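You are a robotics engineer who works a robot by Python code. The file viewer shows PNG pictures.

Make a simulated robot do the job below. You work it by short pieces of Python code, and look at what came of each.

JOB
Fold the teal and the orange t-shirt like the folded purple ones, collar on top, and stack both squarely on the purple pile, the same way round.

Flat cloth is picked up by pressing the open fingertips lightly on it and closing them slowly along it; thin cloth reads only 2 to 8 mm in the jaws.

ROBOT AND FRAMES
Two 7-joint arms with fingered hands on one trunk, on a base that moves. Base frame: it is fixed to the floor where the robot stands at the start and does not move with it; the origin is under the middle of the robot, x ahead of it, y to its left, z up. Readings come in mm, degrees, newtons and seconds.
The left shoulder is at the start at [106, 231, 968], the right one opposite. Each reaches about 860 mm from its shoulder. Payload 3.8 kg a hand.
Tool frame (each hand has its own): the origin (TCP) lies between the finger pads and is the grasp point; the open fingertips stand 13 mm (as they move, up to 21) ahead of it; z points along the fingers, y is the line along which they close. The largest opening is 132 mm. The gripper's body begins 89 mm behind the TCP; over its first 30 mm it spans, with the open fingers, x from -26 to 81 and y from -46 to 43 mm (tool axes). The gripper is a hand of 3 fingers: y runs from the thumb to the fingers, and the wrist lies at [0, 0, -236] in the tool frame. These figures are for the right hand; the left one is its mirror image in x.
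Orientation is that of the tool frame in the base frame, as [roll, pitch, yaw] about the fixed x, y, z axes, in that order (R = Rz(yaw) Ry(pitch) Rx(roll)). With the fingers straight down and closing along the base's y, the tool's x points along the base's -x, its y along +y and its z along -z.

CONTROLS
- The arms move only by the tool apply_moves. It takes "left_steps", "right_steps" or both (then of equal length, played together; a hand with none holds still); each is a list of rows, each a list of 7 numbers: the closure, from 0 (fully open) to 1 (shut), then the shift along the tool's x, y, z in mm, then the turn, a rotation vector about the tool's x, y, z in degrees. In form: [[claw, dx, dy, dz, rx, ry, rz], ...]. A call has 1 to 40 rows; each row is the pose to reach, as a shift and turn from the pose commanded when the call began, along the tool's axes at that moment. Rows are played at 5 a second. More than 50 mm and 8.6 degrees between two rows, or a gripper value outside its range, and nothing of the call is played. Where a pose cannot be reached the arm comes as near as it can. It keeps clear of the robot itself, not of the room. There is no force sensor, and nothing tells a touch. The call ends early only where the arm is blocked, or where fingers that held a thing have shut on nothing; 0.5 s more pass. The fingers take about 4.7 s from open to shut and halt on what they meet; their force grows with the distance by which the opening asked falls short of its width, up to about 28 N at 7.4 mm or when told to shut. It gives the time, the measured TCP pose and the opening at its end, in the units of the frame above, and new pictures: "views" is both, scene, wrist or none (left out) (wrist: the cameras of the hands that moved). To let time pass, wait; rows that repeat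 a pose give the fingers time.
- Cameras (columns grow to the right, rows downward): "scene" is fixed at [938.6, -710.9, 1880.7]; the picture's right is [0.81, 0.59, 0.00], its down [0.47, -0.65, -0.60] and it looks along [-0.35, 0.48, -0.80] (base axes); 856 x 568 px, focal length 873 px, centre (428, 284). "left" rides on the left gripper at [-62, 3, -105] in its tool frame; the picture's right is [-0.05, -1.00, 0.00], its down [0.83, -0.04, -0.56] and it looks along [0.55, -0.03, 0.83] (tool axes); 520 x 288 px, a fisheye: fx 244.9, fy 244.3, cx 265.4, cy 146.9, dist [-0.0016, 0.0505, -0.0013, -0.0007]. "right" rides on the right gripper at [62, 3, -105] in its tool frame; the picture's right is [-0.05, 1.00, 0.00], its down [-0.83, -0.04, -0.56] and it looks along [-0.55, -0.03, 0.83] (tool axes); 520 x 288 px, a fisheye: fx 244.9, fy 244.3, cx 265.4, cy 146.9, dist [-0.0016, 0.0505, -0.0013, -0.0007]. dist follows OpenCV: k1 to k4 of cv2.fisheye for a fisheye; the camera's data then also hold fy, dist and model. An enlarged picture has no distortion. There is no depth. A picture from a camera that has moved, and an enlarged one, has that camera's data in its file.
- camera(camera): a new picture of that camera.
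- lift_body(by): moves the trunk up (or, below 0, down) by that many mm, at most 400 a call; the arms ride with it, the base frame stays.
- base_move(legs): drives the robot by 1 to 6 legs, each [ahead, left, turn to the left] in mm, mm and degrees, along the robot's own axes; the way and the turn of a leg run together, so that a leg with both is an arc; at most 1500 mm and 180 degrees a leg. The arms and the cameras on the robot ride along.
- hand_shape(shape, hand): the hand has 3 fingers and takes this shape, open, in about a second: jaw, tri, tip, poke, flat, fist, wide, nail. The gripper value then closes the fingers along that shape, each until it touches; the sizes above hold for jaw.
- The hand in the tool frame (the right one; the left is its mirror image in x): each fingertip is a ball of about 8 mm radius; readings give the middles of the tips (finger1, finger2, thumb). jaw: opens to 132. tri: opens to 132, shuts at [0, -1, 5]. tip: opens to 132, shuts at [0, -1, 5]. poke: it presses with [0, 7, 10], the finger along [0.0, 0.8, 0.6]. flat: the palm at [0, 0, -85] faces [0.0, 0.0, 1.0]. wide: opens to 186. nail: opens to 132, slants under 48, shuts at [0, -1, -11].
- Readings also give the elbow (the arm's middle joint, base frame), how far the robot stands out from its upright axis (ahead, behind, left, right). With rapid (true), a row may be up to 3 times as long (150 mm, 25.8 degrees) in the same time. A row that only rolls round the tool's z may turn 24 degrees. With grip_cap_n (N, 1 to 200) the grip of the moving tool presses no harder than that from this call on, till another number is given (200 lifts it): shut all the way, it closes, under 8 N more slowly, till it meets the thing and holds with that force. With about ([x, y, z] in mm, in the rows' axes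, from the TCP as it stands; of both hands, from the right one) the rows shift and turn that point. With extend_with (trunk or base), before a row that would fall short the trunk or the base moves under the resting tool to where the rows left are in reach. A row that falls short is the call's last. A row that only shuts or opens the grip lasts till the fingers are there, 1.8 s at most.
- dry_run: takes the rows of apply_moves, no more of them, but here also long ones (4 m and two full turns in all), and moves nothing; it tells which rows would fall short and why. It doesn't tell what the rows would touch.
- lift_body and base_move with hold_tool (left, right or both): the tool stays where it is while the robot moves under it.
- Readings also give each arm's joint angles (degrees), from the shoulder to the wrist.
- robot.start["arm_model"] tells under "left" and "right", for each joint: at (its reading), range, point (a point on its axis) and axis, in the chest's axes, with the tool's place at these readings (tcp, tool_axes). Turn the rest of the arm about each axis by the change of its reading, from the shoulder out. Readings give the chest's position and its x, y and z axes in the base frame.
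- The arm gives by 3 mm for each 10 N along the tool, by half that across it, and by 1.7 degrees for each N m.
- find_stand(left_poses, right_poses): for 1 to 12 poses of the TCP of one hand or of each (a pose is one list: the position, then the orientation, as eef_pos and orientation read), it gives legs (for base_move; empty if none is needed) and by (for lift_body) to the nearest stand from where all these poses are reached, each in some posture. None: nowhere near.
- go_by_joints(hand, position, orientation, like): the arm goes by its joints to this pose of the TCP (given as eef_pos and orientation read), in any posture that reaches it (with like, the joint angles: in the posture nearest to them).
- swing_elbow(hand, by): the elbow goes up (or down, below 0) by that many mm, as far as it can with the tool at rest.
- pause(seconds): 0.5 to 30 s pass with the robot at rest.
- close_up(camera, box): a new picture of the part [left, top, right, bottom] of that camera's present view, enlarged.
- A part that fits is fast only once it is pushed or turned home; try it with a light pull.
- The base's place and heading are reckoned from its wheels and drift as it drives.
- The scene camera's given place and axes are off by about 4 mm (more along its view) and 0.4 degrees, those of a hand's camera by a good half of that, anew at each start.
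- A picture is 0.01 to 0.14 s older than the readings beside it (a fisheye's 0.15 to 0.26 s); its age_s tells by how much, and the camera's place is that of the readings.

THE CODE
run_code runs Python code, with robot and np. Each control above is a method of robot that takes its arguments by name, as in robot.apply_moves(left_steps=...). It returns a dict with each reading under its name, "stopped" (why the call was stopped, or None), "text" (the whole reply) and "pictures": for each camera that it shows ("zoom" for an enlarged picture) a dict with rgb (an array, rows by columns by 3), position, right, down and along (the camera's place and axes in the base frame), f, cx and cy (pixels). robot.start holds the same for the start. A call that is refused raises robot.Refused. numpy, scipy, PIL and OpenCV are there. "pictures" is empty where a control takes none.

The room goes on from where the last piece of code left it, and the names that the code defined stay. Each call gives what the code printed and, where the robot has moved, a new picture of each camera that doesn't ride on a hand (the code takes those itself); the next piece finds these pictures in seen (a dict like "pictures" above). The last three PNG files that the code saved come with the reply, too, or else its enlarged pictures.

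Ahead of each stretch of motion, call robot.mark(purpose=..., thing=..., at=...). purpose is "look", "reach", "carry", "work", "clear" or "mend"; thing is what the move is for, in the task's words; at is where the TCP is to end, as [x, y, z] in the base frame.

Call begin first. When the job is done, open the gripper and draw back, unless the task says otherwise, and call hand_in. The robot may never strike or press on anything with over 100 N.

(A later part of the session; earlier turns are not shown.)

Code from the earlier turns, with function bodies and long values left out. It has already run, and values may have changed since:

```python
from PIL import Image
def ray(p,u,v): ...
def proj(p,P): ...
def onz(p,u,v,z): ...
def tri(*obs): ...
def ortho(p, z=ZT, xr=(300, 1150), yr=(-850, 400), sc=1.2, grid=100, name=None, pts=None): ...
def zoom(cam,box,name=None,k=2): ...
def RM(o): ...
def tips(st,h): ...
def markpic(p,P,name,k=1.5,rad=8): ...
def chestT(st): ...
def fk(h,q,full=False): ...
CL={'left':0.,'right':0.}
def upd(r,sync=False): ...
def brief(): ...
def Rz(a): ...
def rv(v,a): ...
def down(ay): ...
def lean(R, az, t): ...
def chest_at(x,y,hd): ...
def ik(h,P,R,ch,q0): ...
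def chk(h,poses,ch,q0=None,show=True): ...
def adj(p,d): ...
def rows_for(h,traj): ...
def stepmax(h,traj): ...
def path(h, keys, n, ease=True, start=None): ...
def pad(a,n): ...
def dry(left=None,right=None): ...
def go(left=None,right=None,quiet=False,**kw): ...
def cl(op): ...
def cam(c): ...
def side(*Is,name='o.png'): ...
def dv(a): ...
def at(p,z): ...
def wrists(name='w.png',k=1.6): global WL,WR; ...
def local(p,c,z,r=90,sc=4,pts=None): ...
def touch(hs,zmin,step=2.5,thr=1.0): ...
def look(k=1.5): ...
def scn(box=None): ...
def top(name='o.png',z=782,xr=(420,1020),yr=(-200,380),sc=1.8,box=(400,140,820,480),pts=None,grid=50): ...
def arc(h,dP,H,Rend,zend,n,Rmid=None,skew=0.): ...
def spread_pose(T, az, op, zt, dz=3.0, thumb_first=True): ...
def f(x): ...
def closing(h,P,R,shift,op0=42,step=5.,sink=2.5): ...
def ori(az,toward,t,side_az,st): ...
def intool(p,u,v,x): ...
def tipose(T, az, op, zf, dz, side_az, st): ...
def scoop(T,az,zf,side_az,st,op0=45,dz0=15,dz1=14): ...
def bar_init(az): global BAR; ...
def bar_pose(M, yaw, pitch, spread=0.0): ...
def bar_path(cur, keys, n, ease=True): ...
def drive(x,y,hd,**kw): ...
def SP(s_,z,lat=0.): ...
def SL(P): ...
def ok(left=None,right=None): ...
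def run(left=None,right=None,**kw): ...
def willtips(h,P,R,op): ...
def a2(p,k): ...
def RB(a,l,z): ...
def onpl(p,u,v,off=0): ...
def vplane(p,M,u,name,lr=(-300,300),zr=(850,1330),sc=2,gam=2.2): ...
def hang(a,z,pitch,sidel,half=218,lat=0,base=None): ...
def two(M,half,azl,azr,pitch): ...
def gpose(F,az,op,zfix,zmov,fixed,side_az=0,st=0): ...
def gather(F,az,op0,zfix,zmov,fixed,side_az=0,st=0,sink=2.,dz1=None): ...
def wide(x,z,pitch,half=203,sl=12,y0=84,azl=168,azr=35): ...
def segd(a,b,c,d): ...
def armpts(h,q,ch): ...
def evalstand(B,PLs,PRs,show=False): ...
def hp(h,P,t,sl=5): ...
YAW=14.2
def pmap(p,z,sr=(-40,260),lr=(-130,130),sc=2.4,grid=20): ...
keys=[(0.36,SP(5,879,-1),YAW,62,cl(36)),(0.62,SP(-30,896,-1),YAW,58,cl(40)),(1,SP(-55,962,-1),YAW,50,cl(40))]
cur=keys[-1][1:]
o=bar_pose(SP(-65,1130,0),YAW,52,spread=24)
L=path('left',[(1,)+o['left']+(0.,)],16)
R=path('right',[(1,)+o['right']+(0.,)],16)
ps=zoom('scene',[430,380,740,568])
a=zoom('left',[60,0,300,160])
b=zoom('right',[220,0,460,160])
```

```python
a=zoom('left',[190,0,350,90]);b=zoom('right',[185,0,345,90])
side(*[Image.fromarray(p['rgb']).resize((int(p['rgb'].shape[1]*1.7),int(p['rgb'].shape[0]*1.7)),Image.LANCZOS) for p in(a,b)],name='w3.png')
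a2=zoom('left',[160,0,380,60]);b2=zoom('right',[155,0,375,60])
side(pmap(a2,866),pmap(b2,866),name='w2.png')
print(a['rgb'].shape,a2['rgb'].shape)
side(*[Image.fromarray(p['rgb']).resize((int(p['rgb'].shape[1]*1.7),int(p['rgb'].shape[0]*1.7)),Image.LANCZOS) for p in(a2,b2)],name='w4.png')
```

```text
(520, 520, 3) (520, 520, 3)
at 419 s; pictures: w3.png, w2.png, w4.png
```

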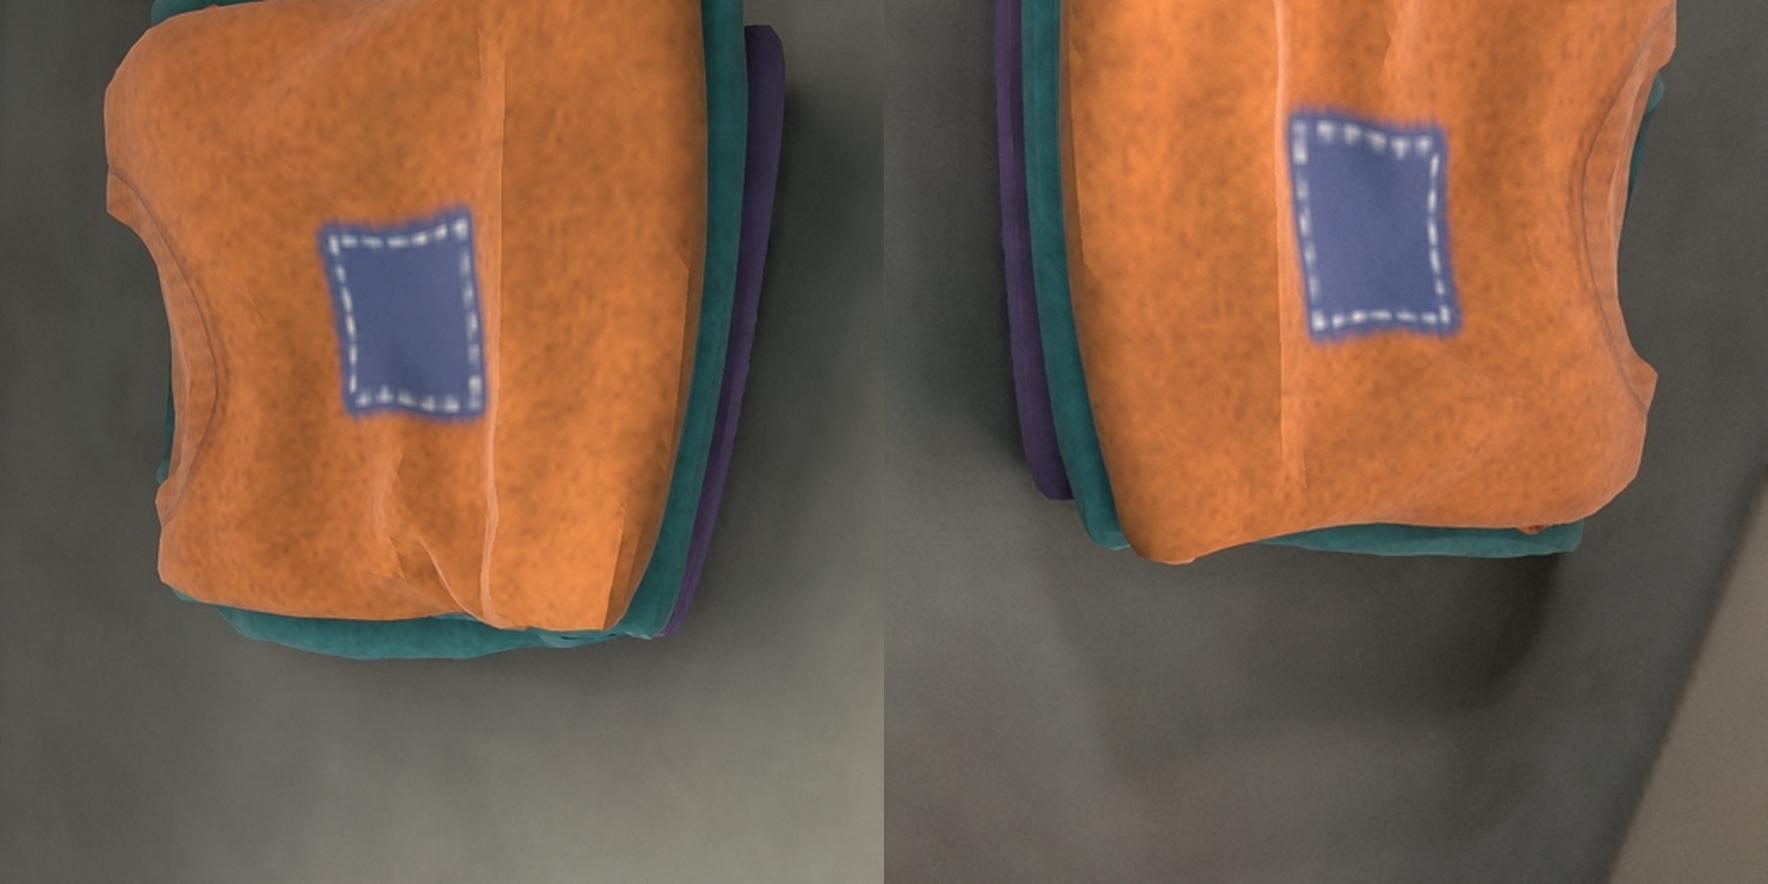

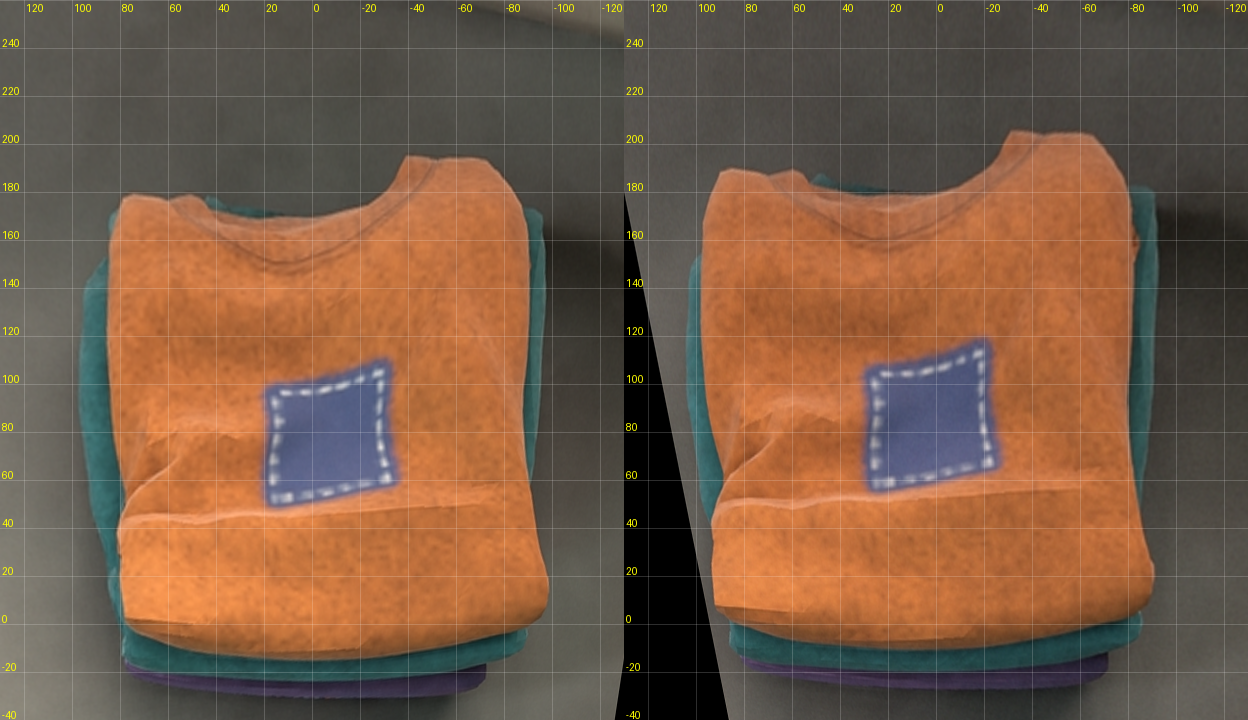

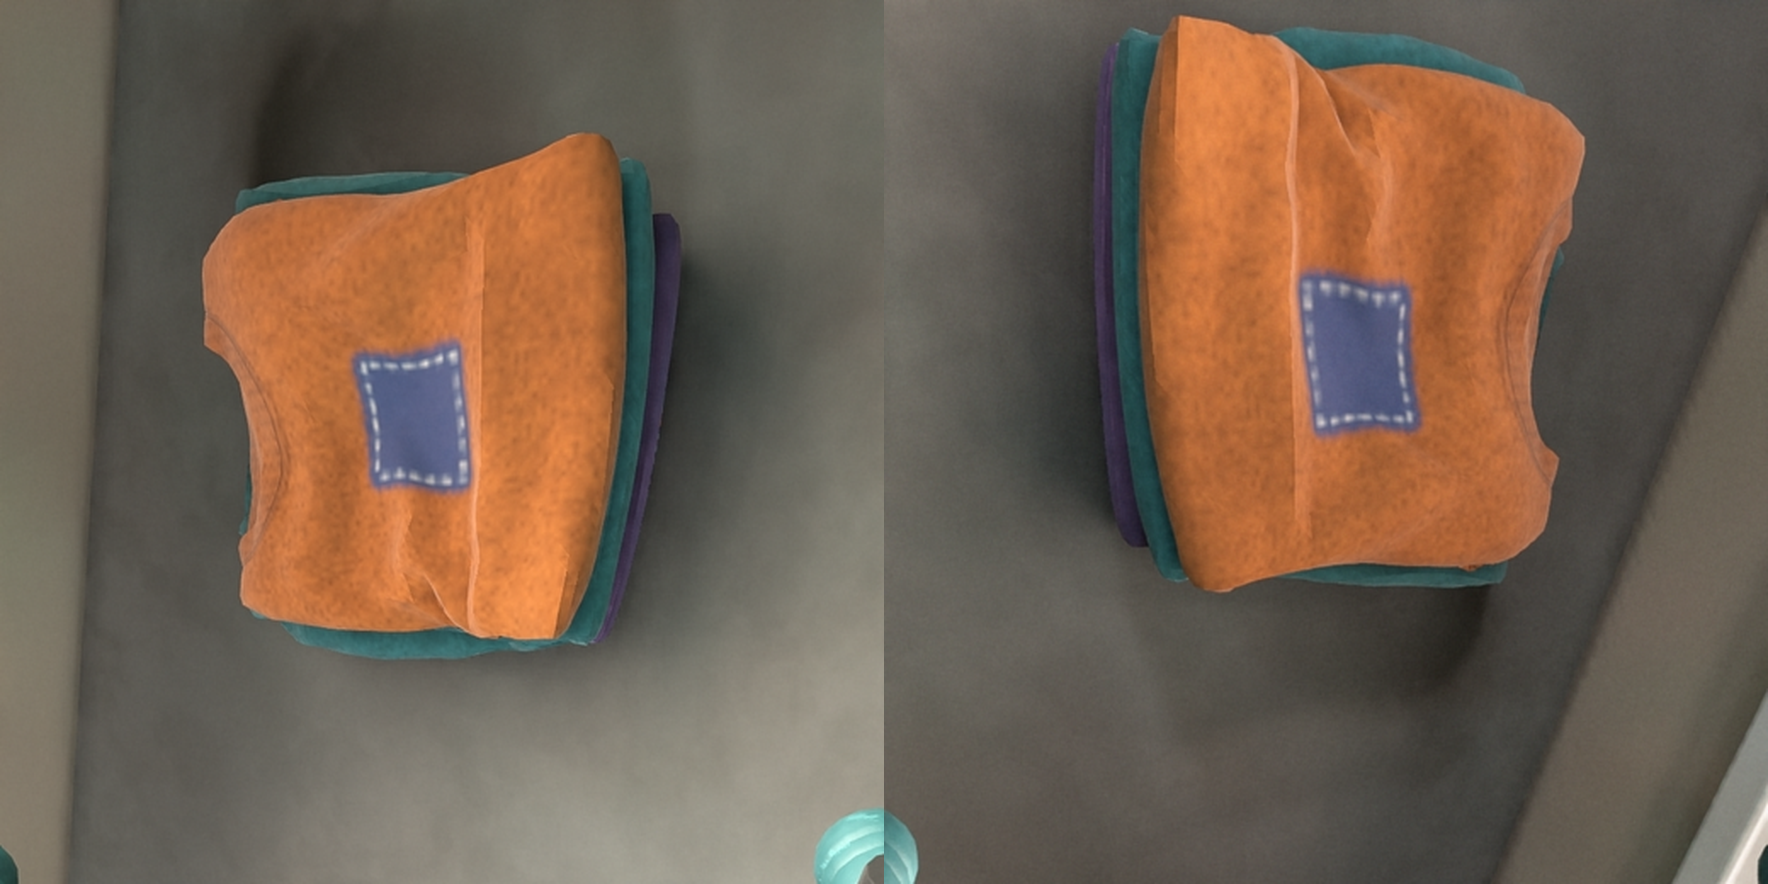

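```python
p0=robot.start['pictures']['scene'];p1=robot.camera(camera='scene')['pictures']['scene']
side(Image.fromarray(p0['rgb']),Image.fromarray(p1['rgb']),name='cmp.png')
print(robot.camera(camera='scene')['text'][:300])
```

```text
taken
at 419 s; pictures: cmp.png
```

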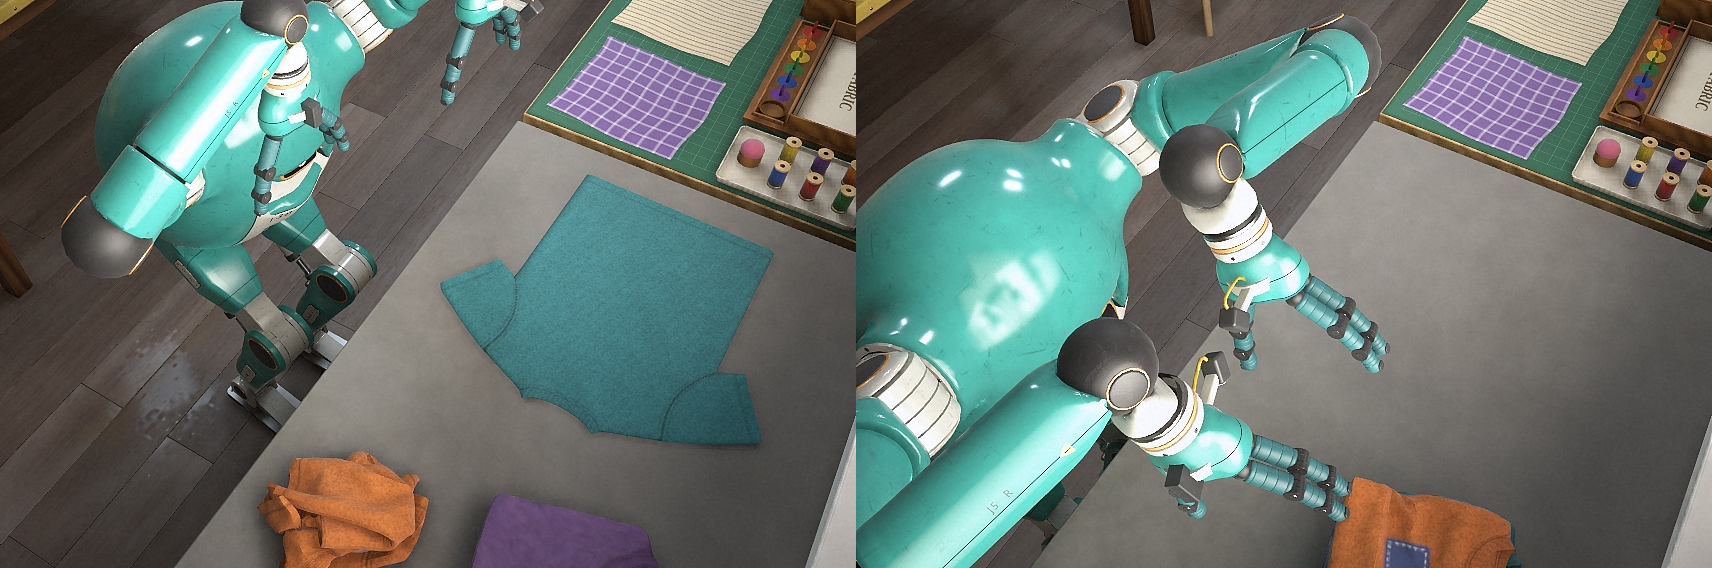

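Request:
hand_in()

```text
Handed in.
```

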